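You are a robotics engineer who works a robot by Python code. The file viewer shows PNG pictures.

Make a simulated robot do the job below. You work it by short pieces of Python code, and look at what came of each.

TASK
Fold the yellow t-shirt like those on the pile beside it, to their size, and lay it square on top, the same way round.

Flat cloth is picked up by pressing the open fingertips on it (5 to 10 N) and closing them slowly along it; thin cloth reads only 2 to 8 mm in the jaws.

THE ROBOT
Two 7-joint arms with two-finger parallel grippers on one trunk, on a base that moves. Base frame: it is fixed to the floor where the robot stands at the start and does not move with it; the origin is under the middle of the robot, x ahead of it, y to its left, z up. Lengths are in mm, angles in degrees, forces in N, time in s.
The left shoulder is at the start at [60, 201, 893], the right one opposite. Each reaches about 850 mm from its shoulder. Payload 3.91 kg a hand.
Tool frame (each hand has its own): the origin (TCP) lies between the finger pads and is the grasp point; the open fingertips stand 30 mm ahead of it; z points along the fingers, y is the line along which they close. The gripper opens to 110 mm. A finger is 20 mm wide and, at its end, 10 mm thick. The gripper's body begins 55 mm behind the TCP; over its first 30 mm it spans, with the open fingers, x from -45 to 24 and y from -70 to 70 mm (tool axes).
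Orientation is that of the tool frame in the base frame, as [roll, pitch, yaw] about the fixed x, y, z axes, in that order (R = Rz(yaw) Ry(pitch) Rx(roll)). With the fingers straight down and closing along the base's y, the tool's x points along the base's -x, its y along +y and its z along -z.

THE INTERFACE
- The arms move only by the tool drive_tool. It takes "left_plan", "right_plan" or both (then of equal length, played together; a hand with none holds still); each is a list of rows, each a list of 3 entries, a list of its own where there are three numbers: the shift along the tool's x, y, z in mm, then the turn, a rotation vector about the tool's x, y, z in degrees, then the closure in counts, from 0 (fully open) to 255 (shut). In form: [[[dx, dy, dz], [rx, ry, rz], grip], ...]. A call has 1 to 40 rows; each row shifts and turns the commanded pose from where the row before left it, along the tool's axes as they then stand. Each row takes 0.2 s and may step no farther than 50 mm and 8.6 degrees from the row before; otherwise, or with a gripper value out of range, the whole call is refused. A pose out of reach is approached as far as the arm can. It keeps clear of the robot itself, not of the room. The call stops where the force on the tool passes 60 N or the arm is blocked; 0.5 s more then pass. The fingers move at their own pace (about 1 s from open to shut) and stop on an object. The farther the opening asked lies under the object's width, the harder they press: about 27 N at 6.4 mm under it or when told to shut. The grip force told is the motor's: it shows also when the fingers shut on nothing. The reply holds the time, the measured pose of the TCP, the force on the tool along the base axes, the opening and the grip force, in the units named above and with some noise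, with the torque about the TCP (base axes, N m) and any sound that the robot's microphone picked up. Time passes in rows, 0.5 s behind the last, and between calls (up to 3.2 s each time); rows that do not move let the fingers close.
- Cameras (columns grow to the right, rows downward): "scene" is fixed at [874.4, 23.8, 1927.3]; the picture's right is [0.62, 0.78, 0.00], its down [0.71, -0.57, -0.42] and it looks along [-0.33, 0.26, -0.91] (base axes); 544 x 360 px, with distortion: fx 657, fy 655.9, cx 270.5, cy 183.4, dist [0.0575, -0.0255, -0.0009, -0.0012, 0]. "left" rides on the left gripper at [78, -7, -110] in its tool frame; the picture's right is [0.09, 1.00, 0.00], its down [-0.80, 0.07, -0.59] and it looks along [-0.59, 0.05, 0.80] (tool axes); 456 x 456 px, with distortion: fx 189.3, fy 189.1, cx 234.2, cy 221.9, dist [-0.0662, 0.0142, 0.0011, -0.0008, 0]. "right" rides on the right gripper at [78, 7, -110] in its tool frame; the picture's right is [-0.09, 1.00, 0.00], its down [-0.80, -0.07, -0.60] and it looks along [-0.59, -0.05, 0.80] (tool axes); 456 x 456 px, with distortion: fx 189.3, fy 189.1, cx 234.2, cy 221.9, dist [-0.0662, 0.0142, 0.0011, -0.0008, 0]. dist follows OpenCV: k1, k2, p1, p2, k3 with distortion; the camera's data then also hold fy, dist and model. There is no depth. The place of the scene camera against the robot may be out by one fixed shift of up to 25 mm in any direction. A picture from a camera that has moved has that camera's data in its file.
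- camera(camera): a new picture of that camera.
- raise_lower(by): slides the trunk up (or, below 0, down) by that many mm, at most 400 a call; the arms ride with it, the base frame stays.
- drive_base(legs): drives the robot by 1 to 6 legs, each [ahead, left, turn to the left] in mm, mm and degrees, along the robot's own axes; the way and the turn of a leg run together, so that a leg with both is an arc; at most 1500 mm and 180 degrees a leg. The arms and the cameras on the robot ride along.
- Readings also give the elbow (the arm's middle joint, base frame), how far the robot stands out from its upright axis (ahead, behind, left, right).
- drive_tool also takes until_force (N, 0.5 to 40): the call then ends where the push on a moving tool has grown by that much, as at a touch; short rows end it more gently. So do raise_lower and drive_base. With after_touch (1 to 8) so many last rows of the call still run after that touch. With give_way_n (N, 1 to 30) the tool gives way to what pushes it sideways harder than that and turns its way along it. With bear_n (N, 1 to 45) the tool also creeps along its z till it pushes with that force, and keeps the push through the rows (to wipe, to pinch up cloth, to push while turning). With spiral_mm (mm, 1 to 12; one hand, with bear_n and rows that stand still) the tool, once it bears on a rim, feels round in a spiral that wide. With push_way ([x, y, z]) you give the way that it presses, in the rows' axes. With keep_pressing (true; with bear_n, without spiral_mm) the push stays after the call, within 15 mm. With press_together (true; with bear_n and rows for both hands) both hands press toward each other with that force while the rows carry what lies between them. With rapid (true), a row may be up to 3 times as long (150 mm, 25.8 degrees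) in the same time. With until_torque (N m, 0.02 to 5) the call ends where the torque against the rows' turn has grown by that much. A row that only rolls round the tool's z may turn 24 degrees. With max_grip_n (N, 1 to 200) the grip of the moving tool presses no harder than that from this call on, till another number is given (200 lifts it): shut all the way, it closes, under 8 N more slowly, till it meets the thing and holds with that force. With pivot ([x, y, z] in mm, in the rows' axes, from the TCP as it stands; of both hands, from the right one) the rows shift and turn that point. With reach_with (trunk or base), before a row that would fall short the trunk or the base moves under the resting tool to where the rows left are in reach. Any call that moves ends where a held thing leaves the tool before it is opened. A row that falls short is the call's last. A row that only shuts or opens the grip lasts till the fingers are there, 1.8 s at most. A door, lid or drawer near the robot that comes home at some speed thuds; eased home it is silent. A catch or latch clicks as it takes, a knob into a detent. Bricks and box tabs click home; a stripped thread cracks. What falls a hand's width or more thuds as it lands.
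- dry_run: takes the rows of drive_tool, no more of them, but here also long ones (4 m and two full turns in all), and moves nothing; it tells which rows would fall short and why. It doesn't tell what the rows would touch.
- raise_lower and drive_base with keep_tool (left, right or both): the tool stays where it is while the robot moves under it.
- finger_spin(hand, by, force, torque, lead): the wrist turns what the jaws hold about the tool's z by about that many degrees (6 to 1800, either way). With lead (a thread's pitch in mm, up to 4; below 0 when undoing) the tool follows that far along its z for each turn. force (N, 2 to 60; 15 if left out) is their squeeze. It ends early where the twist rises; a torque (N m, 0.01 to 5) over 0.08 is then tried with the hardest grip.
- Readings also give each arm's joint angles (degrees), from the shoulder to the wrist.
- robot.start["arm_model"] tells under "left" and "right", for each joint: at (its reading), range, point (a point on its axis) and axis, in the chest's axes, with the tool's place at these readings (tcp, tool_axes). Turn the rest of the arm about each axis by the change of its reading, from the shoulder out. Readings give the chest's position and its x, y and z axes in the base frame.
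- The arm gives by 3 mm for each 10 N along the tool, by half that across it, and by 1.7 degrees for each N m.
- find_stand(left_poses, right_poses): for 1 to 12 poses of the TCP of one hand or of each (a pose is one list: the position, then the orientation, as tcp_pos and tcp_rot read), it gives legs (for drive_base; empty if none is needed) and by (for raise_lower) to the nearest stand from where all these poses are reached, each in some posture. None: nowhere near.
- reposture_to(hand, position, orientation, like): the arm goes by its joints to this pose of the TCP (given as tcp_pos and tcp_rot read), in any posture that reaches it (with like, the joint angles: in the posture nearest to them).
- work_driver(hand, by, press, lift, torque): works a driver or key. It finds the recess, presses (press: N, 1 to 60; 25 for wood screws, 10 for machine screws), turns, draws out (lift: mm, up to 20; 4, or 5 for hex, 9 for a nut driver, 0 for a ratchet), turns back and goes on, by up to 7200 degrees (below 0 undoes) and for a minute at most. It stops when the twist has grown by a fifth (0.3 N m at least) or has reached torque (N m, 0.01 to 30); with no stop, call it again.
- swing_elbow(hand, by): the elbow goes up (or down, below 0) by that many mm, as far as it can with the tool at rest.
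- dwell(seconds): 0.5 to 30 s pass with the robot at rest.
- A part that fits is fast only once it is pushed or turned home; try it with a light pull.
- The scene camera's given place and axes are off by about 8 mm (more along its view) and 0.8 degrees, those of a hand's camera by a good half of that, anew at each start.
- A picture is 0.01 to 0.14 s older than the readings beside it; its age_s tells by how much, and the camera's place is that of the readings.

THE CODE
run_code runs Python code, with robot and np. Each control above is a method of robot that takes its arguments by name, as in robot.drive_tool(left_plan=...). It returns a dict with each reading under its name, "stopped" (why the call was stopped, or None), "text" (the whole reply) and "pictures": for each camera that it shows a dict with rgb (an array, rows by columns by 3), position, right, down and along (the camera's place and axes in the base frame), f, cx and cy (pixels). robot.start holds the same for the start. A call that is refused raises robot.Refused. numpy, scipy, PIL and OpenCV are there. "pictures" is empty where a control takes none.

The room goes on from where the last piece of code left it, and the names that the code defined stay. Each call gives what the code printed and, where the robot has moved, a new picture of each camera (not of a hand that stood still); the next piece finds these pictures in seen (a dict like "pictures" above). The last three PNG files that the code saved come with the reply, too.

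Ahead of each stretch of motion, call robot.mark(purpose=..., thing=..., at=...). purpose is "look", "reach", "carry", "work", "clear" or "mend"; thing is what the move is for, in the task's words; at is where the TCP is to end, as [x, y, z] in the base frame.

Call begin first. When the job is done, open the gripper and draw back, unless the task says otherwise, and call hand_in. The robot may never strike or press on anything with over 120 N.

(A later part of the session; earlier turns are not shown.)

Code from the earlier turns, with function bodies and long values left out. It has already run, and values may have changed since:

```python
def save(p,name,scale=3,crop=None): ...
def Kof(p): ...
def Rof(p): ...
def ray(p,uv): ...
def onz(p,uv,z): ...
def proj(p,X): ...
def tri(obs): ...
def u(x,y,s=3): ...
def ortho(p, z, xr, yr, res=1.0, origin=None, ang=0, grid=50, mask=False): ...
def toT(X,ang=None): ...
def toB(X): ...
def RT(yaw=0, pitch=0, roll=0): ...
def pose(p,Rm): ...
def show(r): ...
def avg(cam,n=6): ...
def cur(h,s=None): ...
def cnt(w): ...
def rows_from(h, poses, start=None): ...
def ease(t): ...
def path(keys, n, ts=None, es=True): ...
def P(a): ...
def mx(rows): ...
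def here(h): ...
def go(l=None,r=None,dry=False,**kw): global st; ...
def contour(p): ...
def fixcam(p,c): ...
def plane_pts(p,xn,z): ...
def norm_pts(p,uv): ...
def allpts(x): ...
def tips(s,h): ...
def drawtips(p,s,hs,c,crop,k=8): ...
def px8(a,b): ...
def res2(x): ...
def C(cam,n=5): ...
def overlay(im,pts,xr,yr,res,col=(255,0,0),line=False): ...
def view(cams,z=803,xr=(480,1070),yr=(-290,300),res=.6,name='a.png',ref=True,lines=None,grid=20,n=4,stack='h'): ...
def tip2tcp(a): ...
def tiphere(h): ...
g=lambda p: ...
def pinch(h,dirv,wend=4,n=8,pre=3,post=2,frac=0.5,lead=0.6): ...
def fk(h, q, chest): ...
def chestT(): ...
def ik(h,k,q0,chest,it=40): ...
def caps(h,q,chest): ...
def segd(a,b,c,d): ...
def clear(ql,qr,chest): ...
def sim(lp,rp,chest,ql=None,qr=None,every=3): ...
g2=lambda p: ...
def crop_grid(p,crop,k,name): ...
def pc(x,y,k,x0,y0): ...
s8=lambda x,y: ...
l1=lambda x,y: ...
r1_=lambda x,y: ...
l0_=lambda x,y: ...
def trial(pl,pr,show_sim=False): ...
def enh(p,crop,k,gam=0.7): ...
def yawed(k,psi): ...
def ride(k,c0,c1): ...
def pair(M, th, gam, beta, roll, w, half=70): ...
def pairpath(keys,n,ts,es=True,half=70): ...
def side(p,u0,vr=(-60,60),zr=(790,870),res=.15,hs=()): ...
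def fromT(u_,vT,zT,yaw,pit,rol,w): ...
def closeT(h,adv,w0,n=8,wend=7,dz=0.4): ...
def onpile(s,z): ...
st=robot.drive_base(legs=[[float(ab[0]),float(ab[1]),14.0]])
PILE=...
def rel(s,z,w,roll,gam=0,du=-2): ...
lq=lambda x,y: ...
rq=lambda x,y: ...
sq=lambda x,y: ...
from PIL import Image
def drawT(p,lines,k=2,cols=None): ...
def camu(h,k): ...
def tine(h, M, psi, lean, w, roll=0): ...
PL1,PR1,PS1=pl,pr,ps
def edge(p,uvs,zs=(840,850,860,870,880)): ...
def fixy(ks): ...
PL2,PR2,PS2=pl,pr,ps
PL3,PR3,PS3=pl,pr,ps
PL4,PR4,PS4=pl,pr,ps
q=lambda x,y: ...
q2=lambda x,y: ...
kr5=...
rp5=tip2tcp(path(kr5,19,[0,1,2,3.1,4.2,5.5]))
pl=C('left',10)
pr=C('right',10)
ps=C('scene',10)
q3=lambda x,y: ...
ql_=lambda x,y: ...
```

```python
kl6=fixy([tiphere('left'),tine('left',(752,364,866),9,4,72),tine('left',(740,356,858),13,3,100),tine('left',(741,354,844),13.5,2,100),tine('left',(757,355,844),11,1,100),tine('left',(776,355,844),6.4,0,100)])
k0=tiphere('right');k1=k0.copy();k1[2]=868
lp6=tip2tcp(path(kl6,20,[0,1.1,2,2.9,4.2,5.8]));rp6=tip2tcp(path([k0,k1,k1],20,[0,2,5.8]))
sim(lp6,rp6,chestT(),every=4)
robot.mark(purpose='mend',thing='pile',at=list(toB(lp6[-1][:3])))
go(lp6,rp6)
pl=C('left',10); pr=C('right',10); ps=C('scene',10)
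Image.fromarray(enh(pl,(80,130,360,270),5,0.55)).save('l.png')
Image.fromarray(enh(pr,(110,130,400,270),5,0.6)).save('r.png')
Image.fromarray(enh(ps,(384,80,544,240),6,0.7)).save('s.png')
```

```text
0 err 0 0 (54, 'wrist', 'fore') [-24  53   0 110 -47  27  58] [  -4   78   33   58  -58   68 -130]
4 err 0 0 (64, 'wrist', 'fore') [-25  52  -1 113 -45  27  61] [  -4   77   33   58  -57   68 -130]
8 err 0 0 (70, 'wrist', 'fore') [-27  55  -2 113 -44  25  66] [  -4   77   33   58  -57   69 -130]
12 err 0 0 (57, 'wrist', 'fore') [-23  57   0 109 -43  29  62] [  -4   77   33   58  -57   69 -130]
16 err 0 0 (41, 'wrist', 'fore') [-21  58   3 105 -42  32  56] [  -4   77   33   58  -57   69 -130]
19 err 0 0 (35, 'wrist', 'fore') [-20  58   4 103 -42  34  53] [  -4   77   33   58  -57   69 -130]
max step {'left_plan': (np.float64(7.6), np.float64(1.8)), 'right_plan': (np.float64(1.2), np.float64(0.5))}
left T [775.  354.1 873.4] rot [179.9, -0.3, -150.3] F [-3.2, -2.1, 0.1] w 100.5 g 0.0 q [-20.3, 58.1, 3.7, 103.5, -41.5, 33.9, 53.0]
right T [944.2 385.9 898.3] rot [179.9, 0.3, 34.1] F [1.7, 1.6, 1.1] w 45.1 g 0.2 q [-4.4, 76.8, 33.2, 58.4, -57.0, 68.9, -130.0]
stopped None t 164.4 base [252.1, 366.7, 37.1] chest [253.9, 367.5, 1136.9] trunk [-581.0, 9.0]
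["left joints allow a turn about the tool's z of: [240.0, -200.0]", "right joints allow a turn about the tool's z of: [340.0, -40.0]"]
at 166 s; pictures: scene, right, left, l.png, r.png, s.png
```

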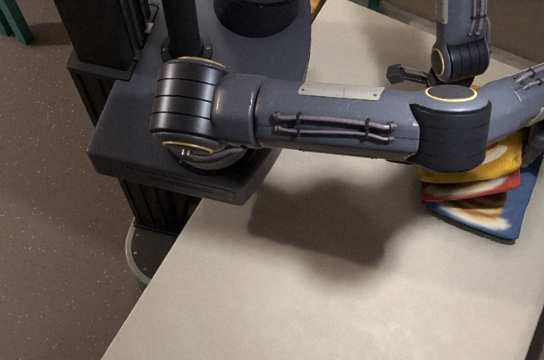

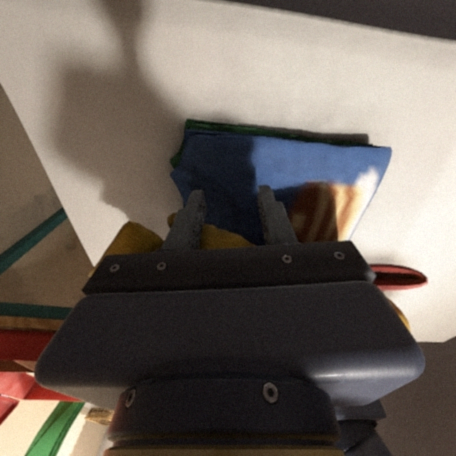

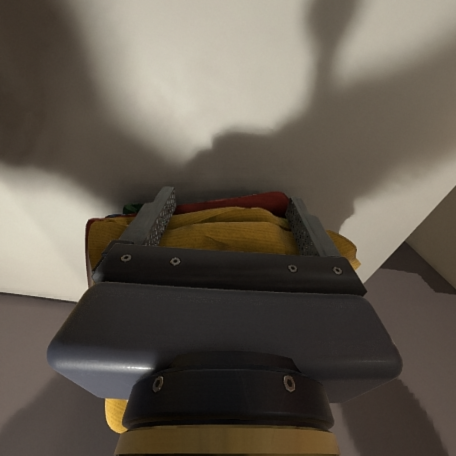

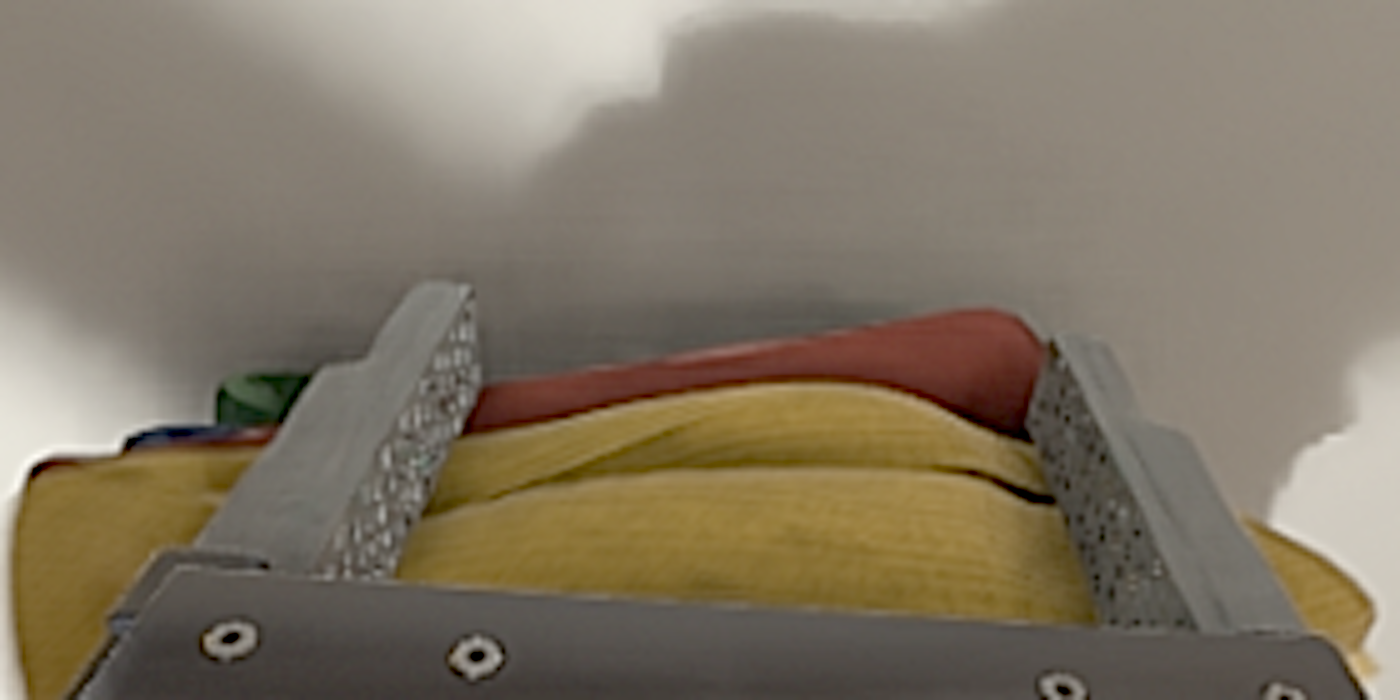

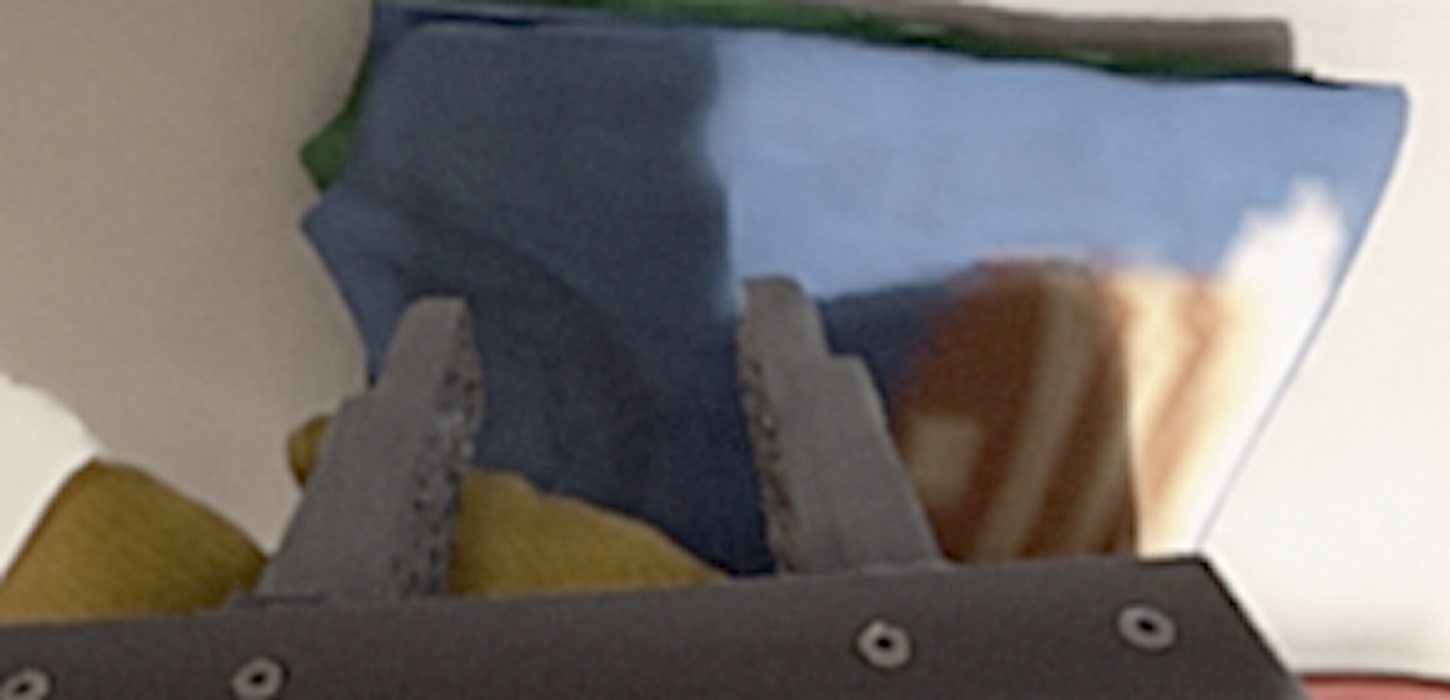

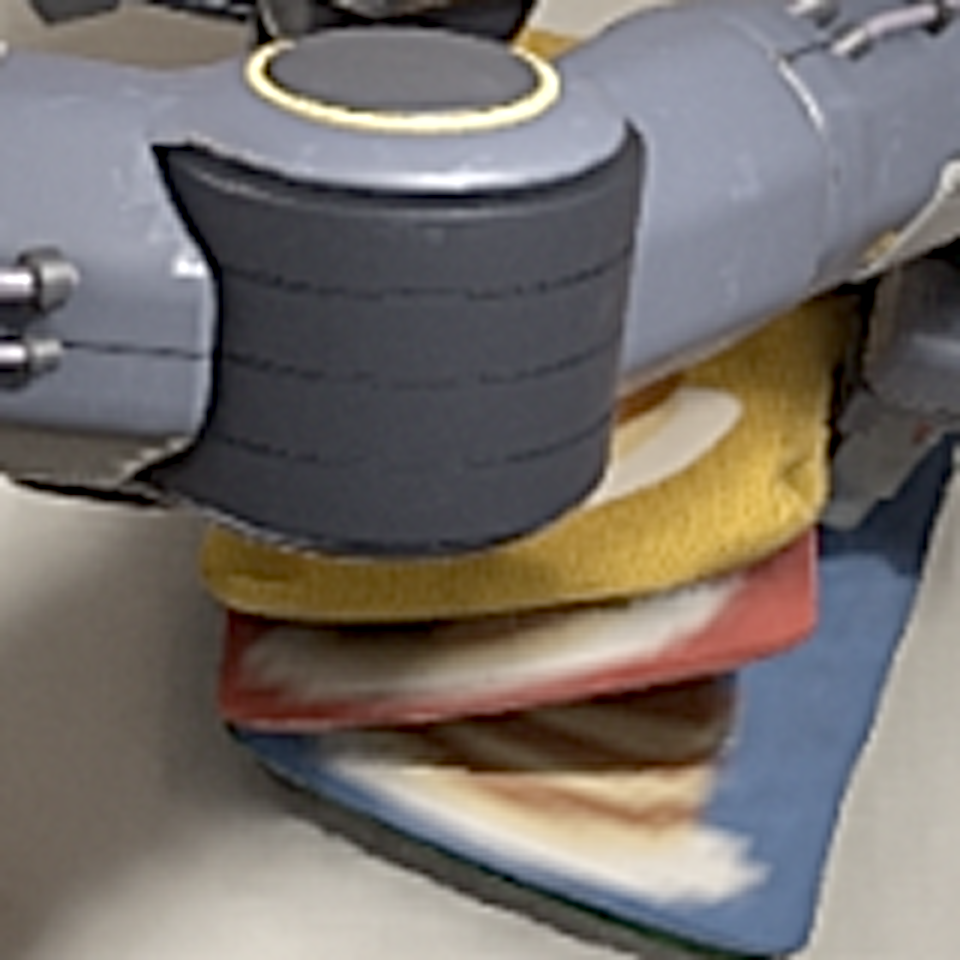

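```python
PL6,PR6,PS6=pl,pr,ps
save(pl,'l.png',2.4); save(pr,'r.png',2.4)
qs=lambda x,y:pc(x,y,6,384,80)
X,e=tri([(ps,qs(815,638)),(pr,(427,279))]);print('red far fold corner',toT(X).round(),e)
X,e=tri([(ps,qs(222,718)),(pl,pc(32,463,5,80,130))]);print('red near fold corner',toT(X).round(),e)
X,e=tri([(ps,qs(800,948)),(pr,pc(1405,92,5,110,130))]);print('blue far fold corner',toT(X).round(),e)
X,e=tri([(ps,qs(232,735)),(pl,pc(127,440,5,80,130))]);print('blue near fold corner',toT(X).round(),e)
print('green near');edge(pl,[pc(220,385,5,80,130)],zs=(803,808))
print('green far');edge(pr,[(187,120),(368,135)],zs=(803,808))
print('blue far');edge(pr,[(185,130),(390,148)],zs=(825,832))
print('red near collar corner');edge(pl,[pc(1000,312,5,80,130),pc(700,355,5,80,130),pc(480,385,5,80,130)],zs=(805,820,835,850))
Image.fromarray(enh(ps,(384,60,544,270),5,0.7)).save('s.png')
print(st['text'])
```

```text
red far fold corner [947. 266. 947.] [0.6, 0.6]
red near fold corner [820. 221. 849.] [1.0, 1.0]
blue far fold corner [995. 239. 833.] [1.2, 1.2]
blue near fold corner [825. 227. 831.] [1.7, 1.7]
green near
(123.6, 206.6) [(829, 234), (826, 237)]
green far
(187, 120) [(992, 434), (993, 433)]
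(368, 135) [(1000, 245), (1000, 249)]
blue far
(185, 130) [(987, 432), (988, 430)]
(390, 148) [(994, 232), (995, 238)]
red near collar corner
(279.6, 192.0) [(775, 406), (768, 401), (761, 395), (755, 390)]
(219.6, 200.6) [(798, 344), (790, 343), (781, 343), (773, 343)]
(175.6, 206.6) [(816, 296), (806, 299), (796, 303), (786, 306)]
time_s: 164.4
left_tcp_pos: [571.7, 631.8, 873.4]
left_tcp_rot: [179.9, -0.3, -150.3]
left_contact_force: [-3.2, -2.1, 0.1]
left_wrist_torque: [0.04, 0.04, -0.01]
left_grip_width: 100.5
left_grasp_force: 0.0
left_joint angles: [-20.3, 58.1, 3.7, 103.5, -41.5, 33.9, 53.0]
left_elbow: [412.0, 699.0, 1339.0]
right_tcp_pos: [714.6, 727.9, 898.3]
right_tcp_rot: [179.9, 0.3, 34.1]
right_contact_force: [1.7, 1.6, 1.1]
right_wrist_torque: [-0.1, 0.06, -0.04]
right_grip_width: 45.1
right_grasp_force: 0.2
right_joint angles: [-4.4, 76.8, 33.2, 58.4, -57.0, 68.9, -130.0]
right_elbow: [684.0, 438.0, 1218.0]
left joints allow a turn about the tool's z of: [240.0, -200.0]
right joints allow a turn about the tool's z of: [340.0, -40.0]
trunk travel left (down, up): [-581.0, 9.0]
robot x, y, heading: [252.1, 366.7, 37.1]
stands out: [690.0, 290.0, 290.0, 290.0]
chest position: [253.9, 367.5, 1136.9]
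chest axes: [[0.7969, 0.6041, -0.0026], [-0.6041, 0.7969, 0.0], [0.002, 0.0016, 1.0]]
at 166 s; pictures: l.png, r.png, s.png
```

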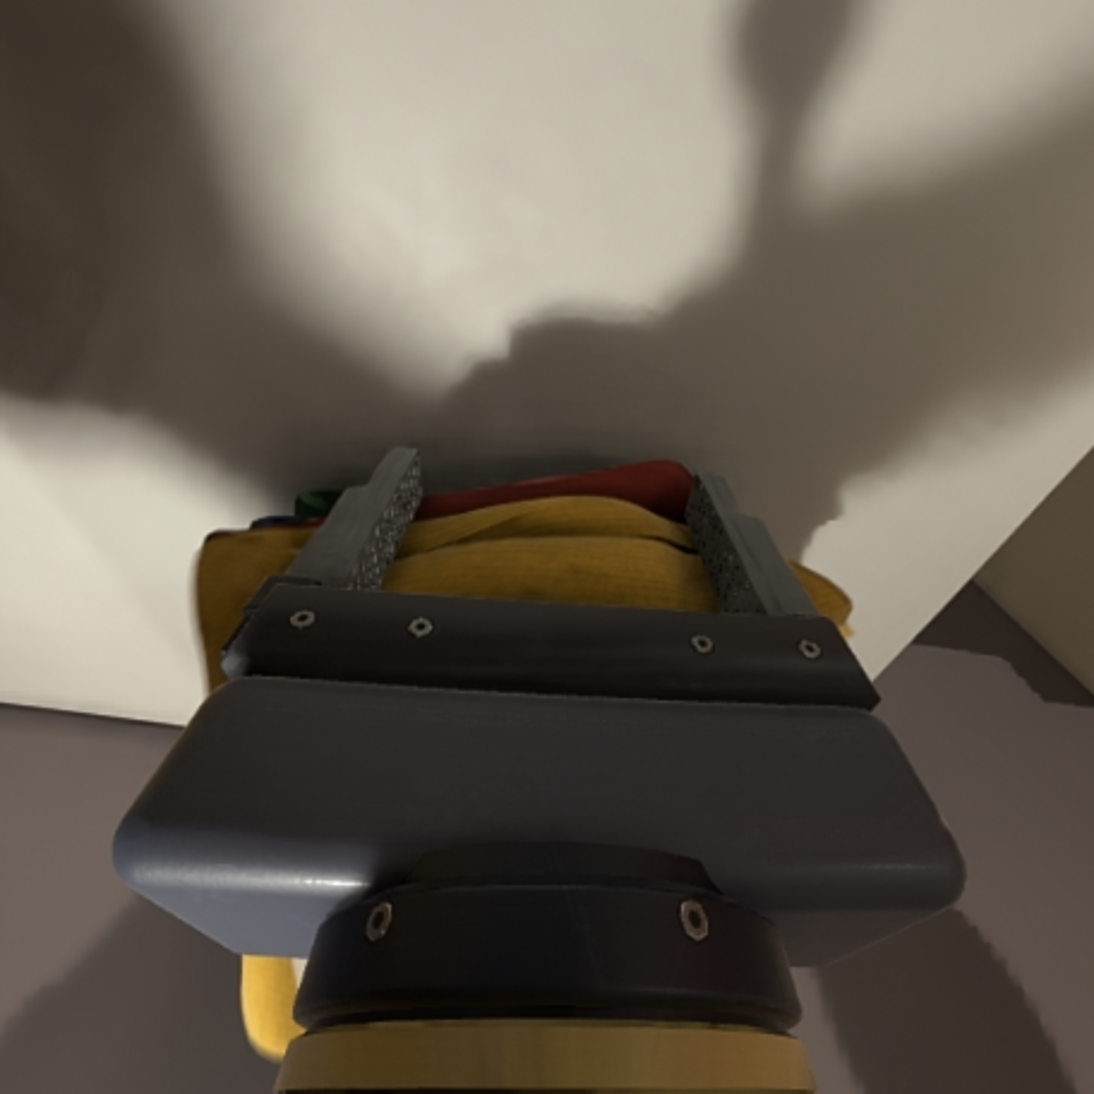

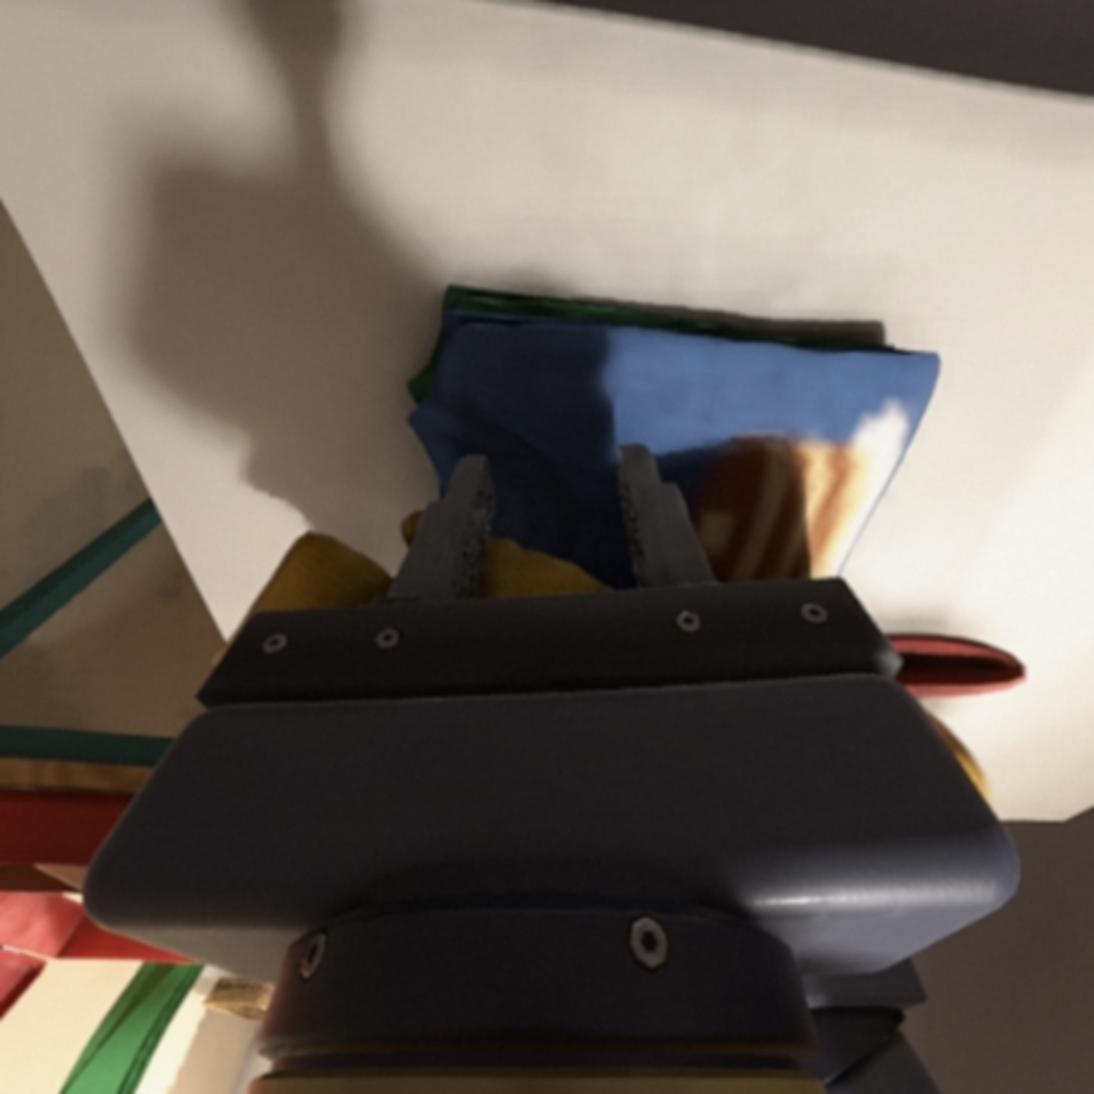

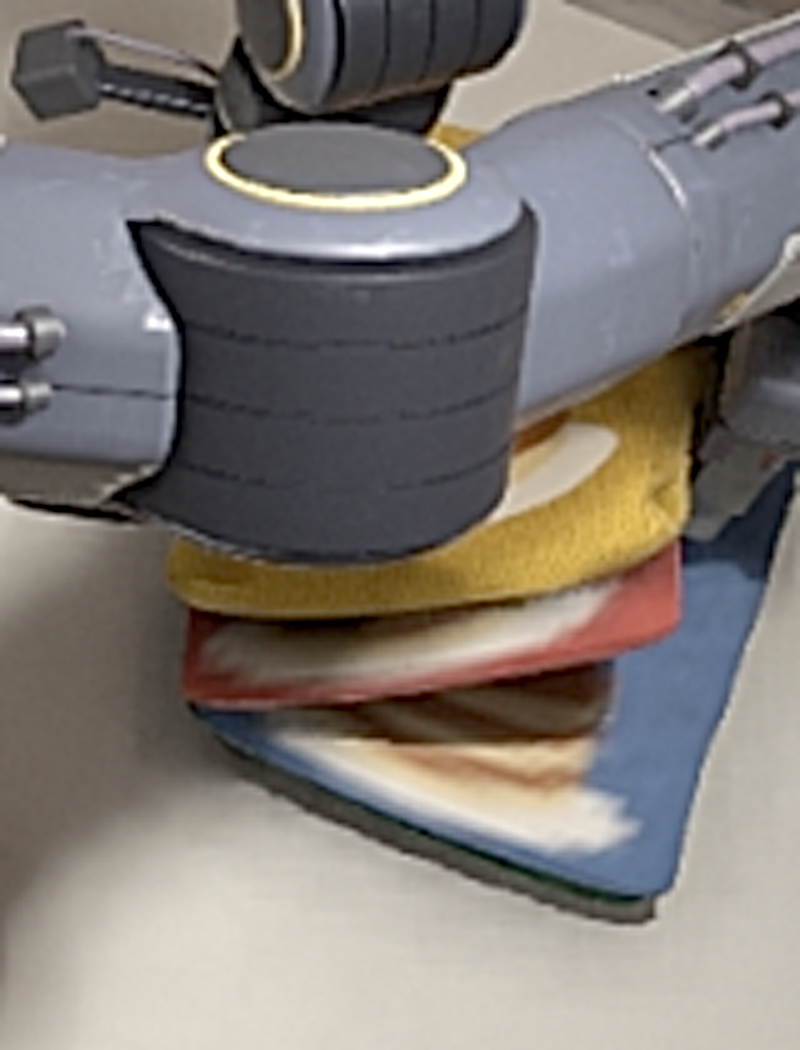

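```python
k0=tiphere('right');kr7=fixy([k0,tine('right',(960,386,893),9,4,45),tine('right',(978,382,935),6,10,45)])
rp7=tip2tcp(path(kr7,7,[0,1,2]))
k0=tiphere('left');k1=k0.copy();k1[2]+=12;k1[0]-=1
lp7=tip2tcp(path([k0,k0,k1],13,[0,5,13],es=False))
rp7=np.vstack([rp7,np.repeat(rp7[-1:],6,0)])
print(np.array([camu('right',k) for k in rp7]).round()[:,0])
sim(lp7,rp7,chestT(),every=3)
robot.mark(purpose='mend',thing='pile',at=list(toB(lp7[-1][:3])))
go(lp7,rp7)
def look3():
    global pl,pr,ps
    pl=C('left',10); pr=C('right',10); ps=C('scene',10)
    Image.fromarray(enh(pl,(60,110,400,330),4,0.55)).save('l.png')
    Image.fromarray(enh(pr,(90,100,430,320),4,0.6)).save('r.png')
    Image.fromarray(enh(ps,(384,60,544,270),5,0.7)).save('s.png')
look3()
```

```text
[1023. 1025. 1027. 1029. 1030. 1031. 1031. 1031. 1031. 1031. 1031. 1031.
 1031.]
0 err 0 0 (38, 'wrist', 'fore') [-20  58   4 104 -42  33  53] [  -5   77   33   58  -57   68 -130]
3 err 0 0 (44, 'wrist', 'wrist') [-20  58   4 104 -42  33  53] [  -5   73   32   59  -59   67 -127]
6 err 0 0 (52, 'wrist', 'wrist') [-20  58   4 104 -42  34  53] [  -6   69   32   62  -60   66 -123]
9 err 0 0 (50, 'wrist', 'wrist') [-20  57   4 104 -41  34  53] [  -6   69   32   62  -60   66 -123]
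12 err 0 0 (48, 'wrist', 'wrist') [-20  56   4 104 -41  35  53] [  -6   69   32   62  -60   66 -123]
max step {'left_plan': (np.float64(2.4), np.float64(0.3)), 'right_plan': (np.float64(14.7), np.float64(2.2))}
left T [775.1 354.9 886.4] rot [-179.8, 0.4, -150.3] F [0.2, -0.4, 0.8] w 100.2 g 0.0 q [-19.8, 55.9, 5.1, 104.5, -42.3, 34.9, 53.6]
right T [972.5 381.1 964. ] rot [-179.9, -9.8, 29.5] F [0.0, 0.0, 0.2] w 45.1 g 0.0 q [-5.6, 68.6, 32.8, 62.5, -61.2, 66.5, -122.4]
stopped None t 169.4 base [252.1, 366.7, 37.1] chest [254.0, 367.4, 1136.3] trunk [-581.0, 9.0]
["left joints allow a turn about the tool's z of: [240.0, -200.0]", "right joints allow a turn about the tool's z of: [340.0, -50.0]"]
at 170 s; pictures: scene, right, left, l.png, r.png, s.png
```

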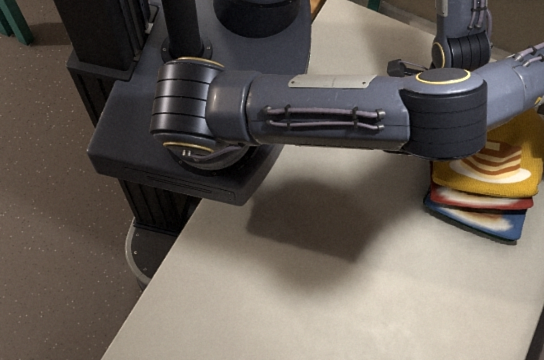

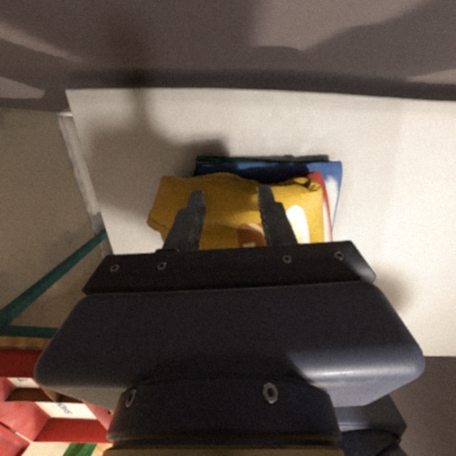

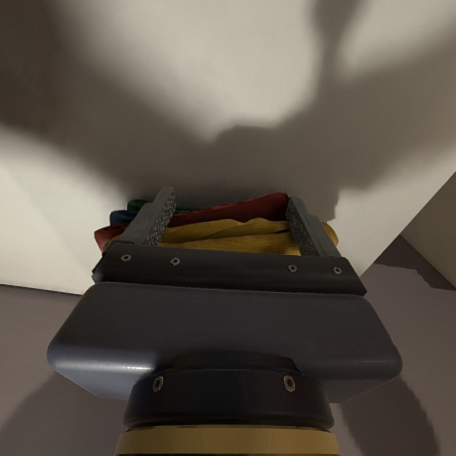

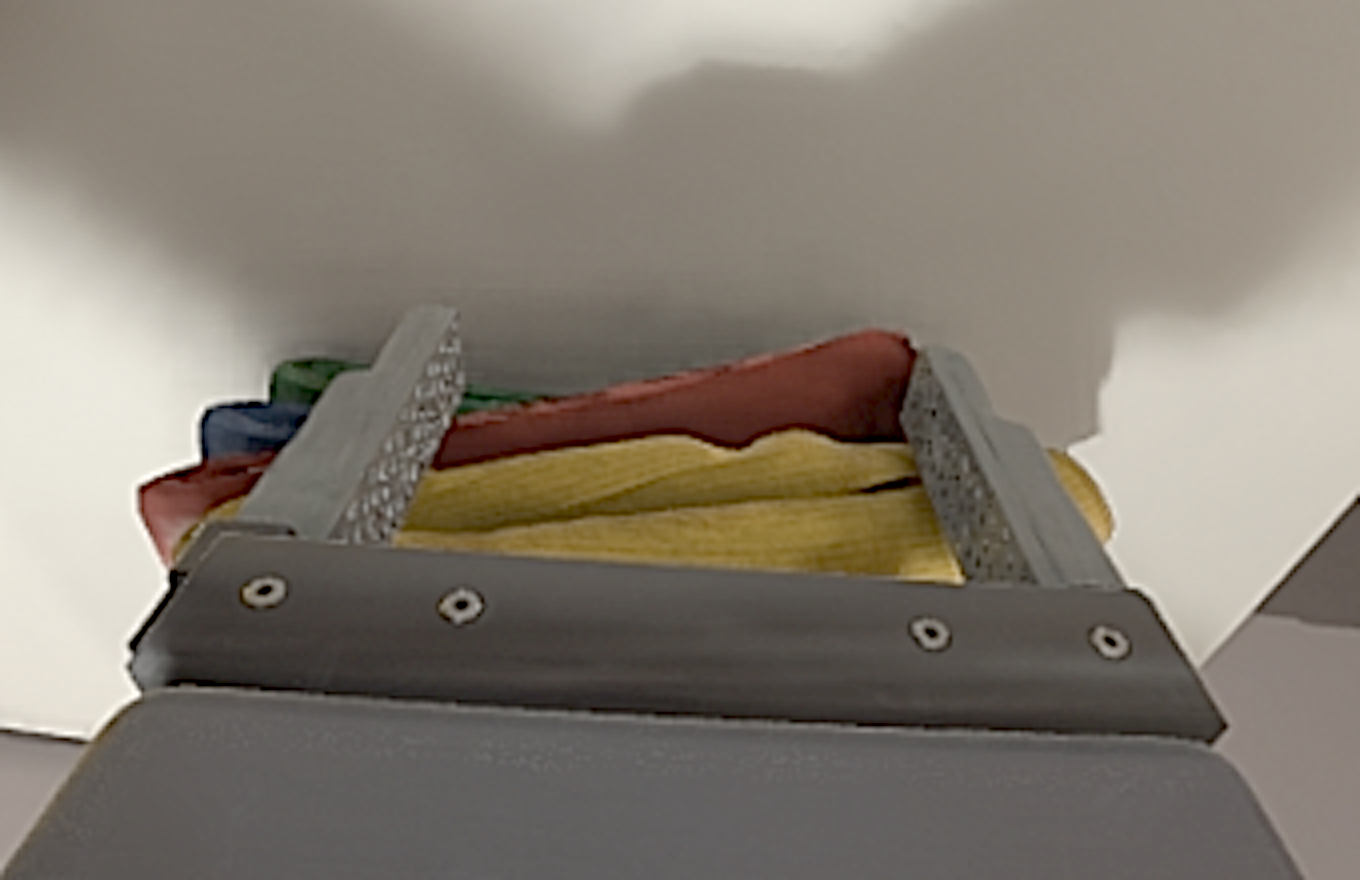

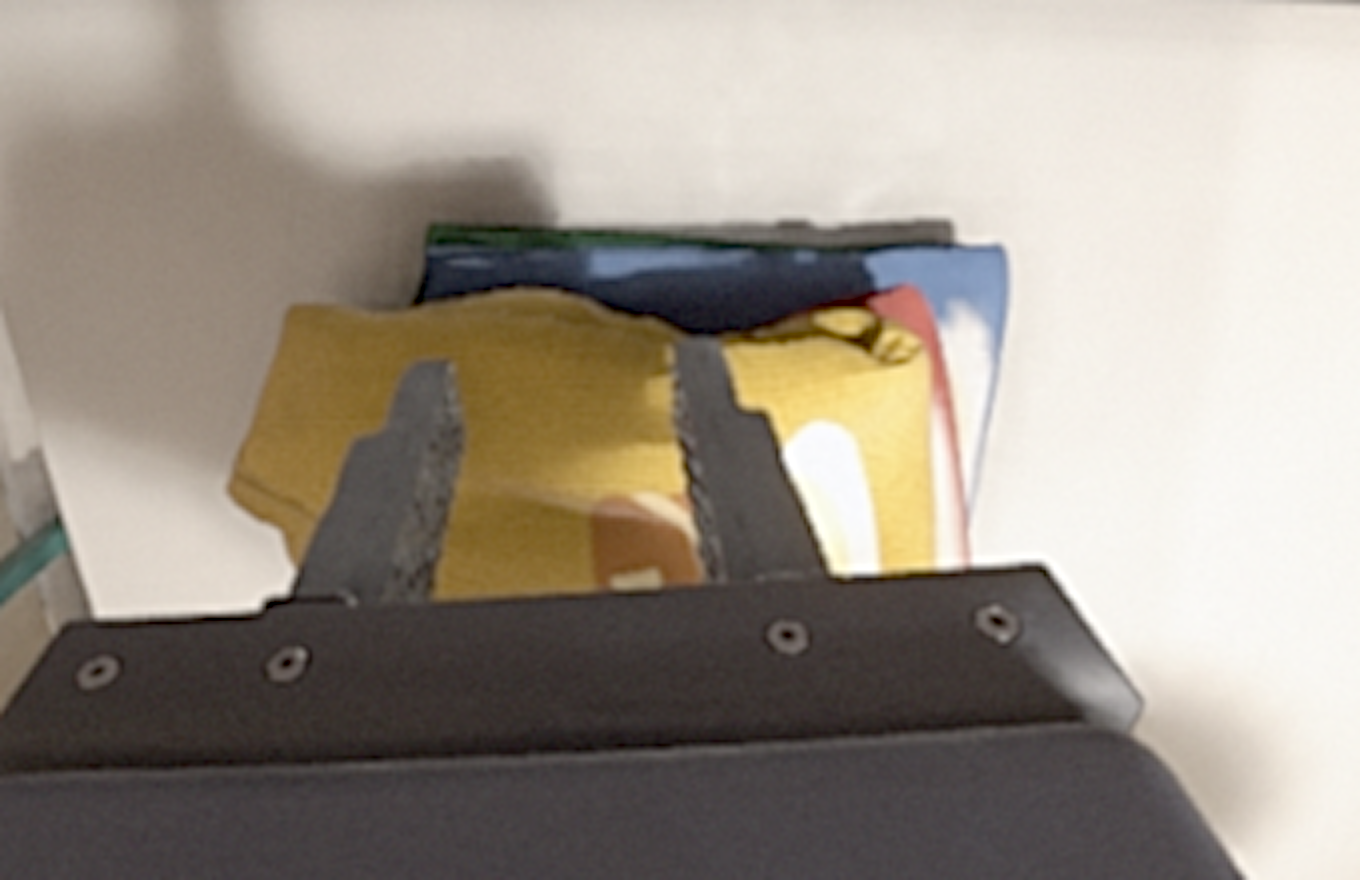

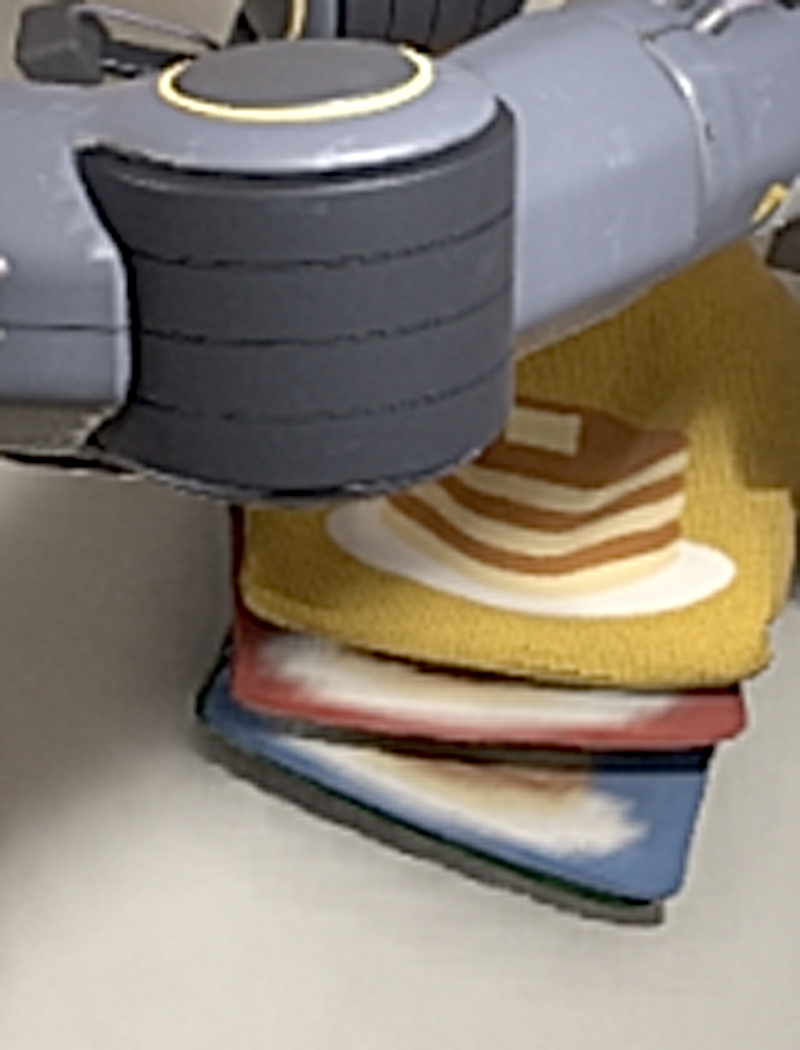

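```python
k0=tiphere('left');k1=k0.copy();k1[2]=873;k1[0]-=2
k2=fixy([tine('left',(765,350,945),6,-3,80)])[0]
lp8=tip2tcp(path([k0,k1,k2],15,[0,9,15],es=False))
sim(lp8,np.repeat([here('right')],15,0),chestT(),every=4)
robot.mark(purpose='mend',thing='pile',at=list(toB(lp8[-1][:3])))
go(lp8,None)
look3()
```

```text
0 err 0 0 (45, 'wrist', 'wrist') [-19  56   5 104 -42  36  53] [  -6   69   33   62  -61   67 -122]
4 err 0 0 (43, 'wrist', 'wrist') [-19  55   6 104 -42  36  53] [  -6   69   33   62  -61   67 -122]
8 err 0 0 (40, 'wrist', 'wrist') [-19  54   6 105 -41  37  52] [  -6   69   33   62  -61   67 -122]
12 err 0 0 (29, 'wrist', 'fore') [-19  49  10 104 -37  45  49] [  -6   69   33   62  -61   67 -122]
14 err 0 0 (21, 'wrist', 'fore') [-18  45  13 103 -34  50  47] [  -6   69   33   62  -61   67 -122]
max step {'left_plan': (np.float64(16.1), np.float64(0.7))}
left T [766.7 349.5 974.4] rot [179.9, -3.1, -150.5] F [-0.3, -0.1, 0.1] w 79.2 g 0.0 q [-19.4, 45.1, 11.9, 103.4, -33.1, 50.5, 47.0]
right T [972.4 381.3 964. ] rot [-179.9, -9.8, 29.5] F [0.0, 0.1, 0.2] w 45.1 g 0.0 q [-5.6, 68.6, 32.8, 62.5, -61.2, 66.5, -122.4]
stopped None t 172.9 base [252.1, 366.7, 37.1] chest [253.8, 367.5, 1136.3] trunk [-581.0, 9.0]
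["left joints allow a turn about the tool's z of: [240.0, -200.0]"]
at 173 s; pictures: scene, left, l.png, r.png, s.png
```

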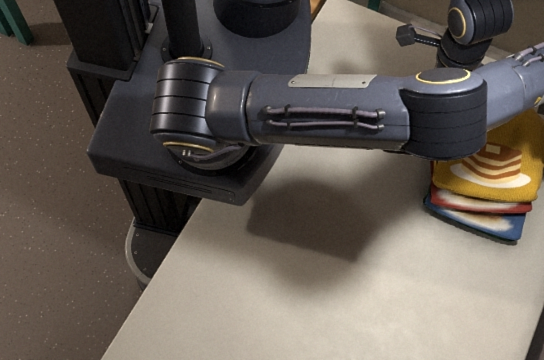

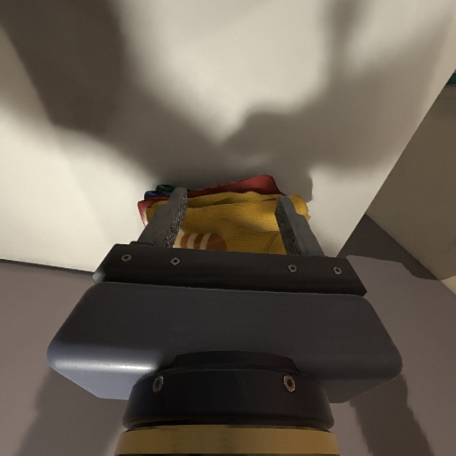

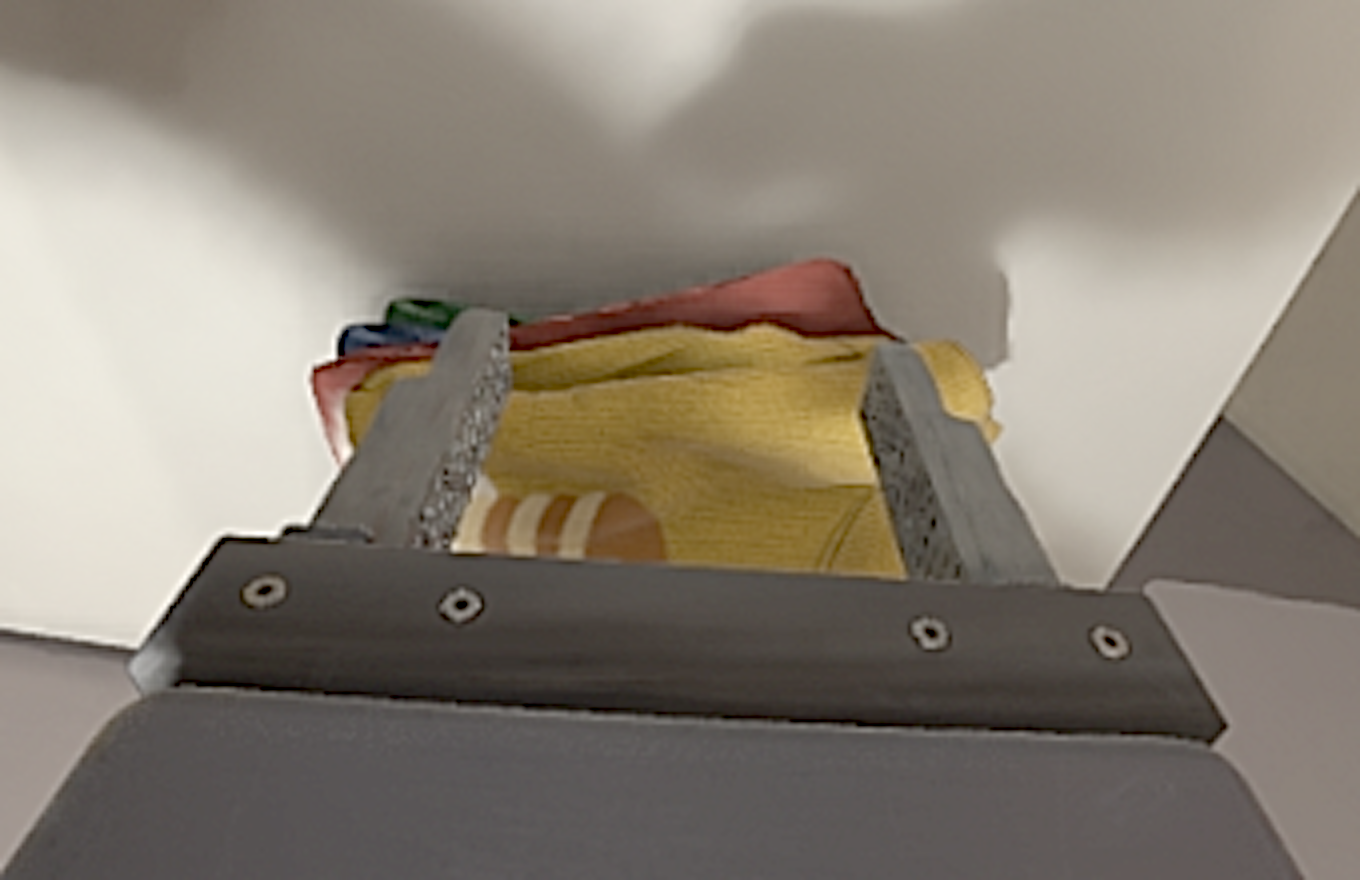

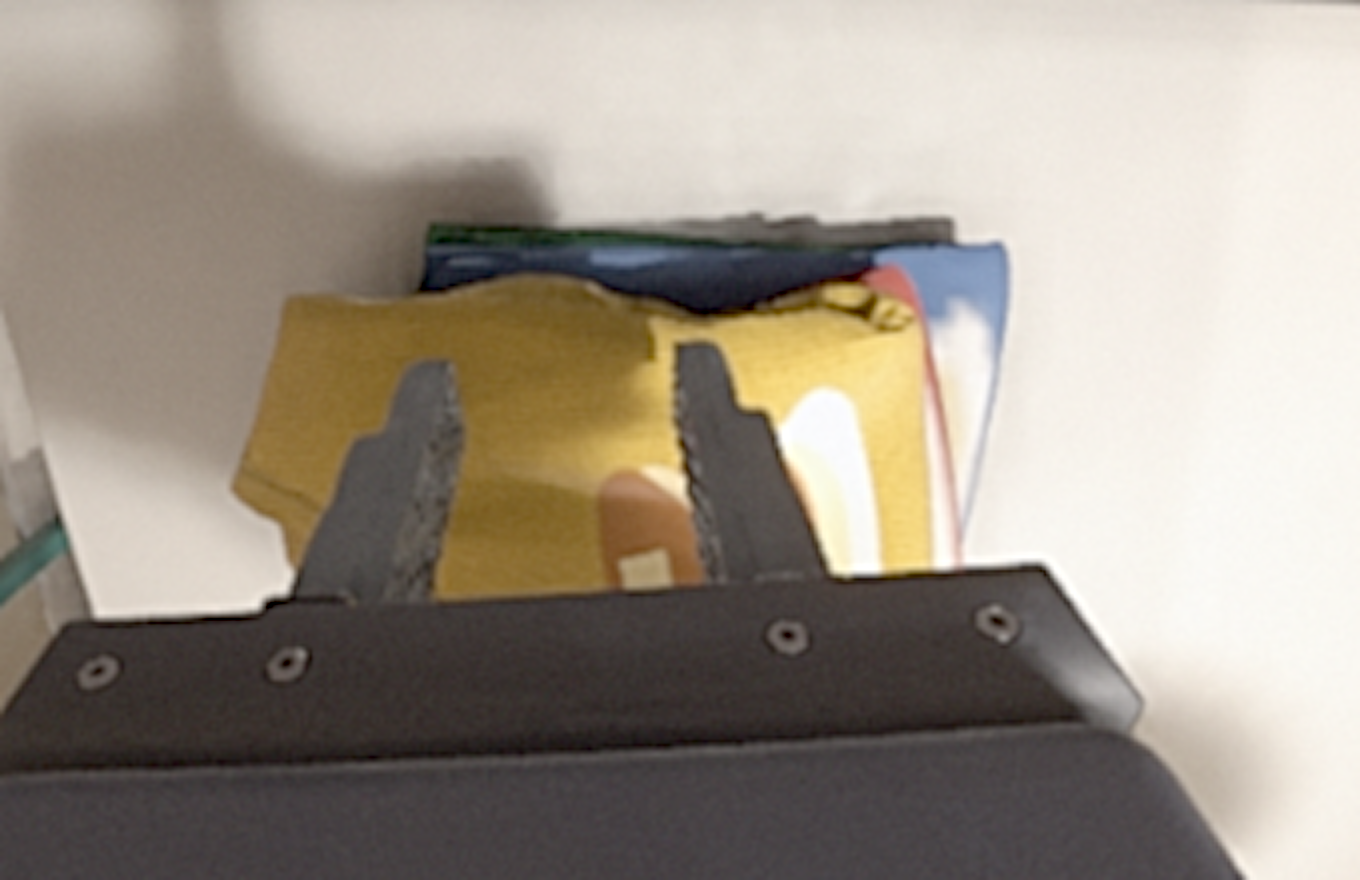

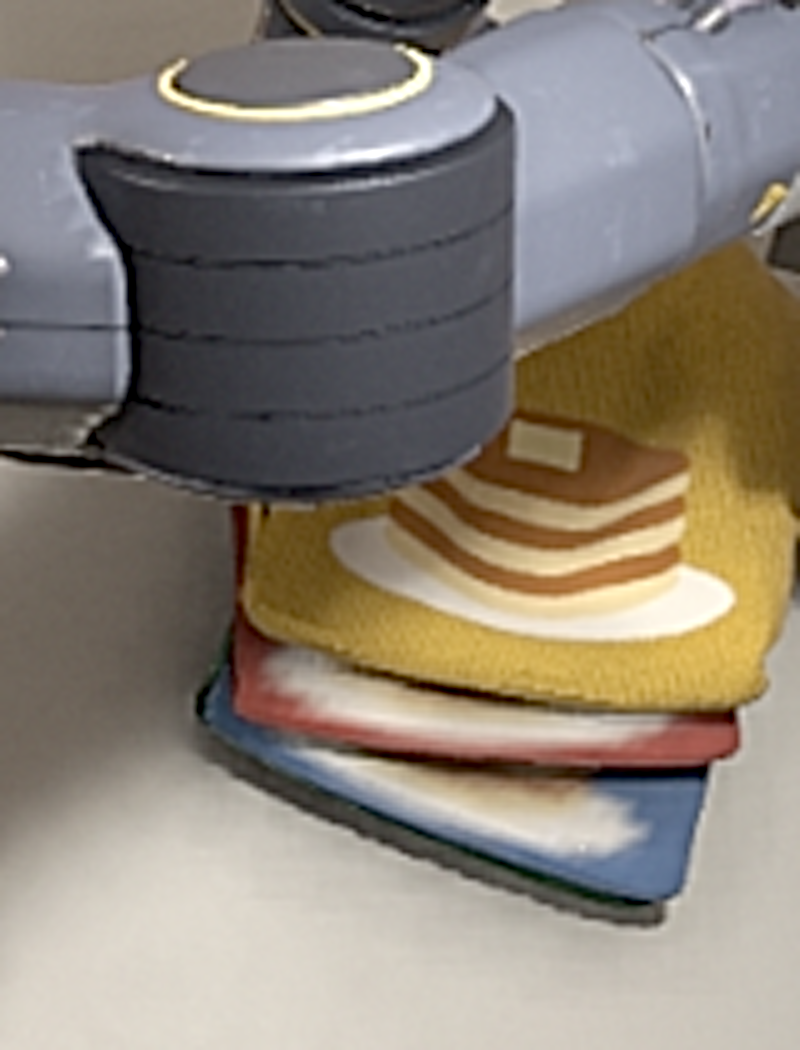

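```python
PL8,PR8,PS8=pl,pr,ps
qL=lambda x,y:pc(x,y,4,60,110); qR=lambda x,y:pc(x,y,4,90,100); qS=lambda x,y:pc(x,y,5,384,60)
def T2(name,obs):
    X,e=tri(obs);print(name,toT(X).round(),e);return toT(X)
T2('red far fold',[(ps,qS(738,748)),(pr,qR(898,268))])
T2('red near fold',[(ps,qS(236,712)),(pl,qL(313,370))])
T2('blue far fold',[(ps,qS(680,895)),(pr,qR(1003,245))])
T2('blue near fold',[(ps,qS(203,715)),(pl,qL(342,335))])
T2('butter',[(ps,qS(546,446)),(pr,qR(645,575))])
T2('plate far',[(ps,qS(733,600)),(pr,qR(832,388))])
T2('yellow far fold',[(ps,qS(765,685)),(pr,qR(908,312))])
T2('yellow near fold',[(ps,qS(247,610)),(pl,qL(350,395))])
T2('yellow far shoulder',[(ps,qS(745,243)),(pr,qR(287,298))])
print('red near collar');edge(pl,[qL(835,260)],zs=(830,840,850,860))
view([pl,pr,ps],z=865,xr=(730,1030),yr=(200,530),res=0.55,name='a.png',ref=False,lines=[PILE])
```

```text
red far fold [994. 285. 862.] [1.1, 1.1]
red near fold [837. 223. 851.] [0.8, 0.8]
blue far fold [999. 239. 833.] [0.6, 0.6]
blue near fold [829. 227. 834.] [2.3, 2.3]
butter [894. 356. 878.] [1.3, 1.3]
plate far [968. 313. 902.] [1.8, 1.8]
yellow far fold [988. 293. 894.] [0.7, 0.7]
yellow near fold [826. 247. 880.] [2.0, 2.0]
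yellow far shoulder [951. 507. 806.] [21.9, 21.9]
red near collar
(268.375, 174.625) [(769, 403), (766, 401), (763, 398), (760, 395)]
at 173 s; pictures: a.png
```

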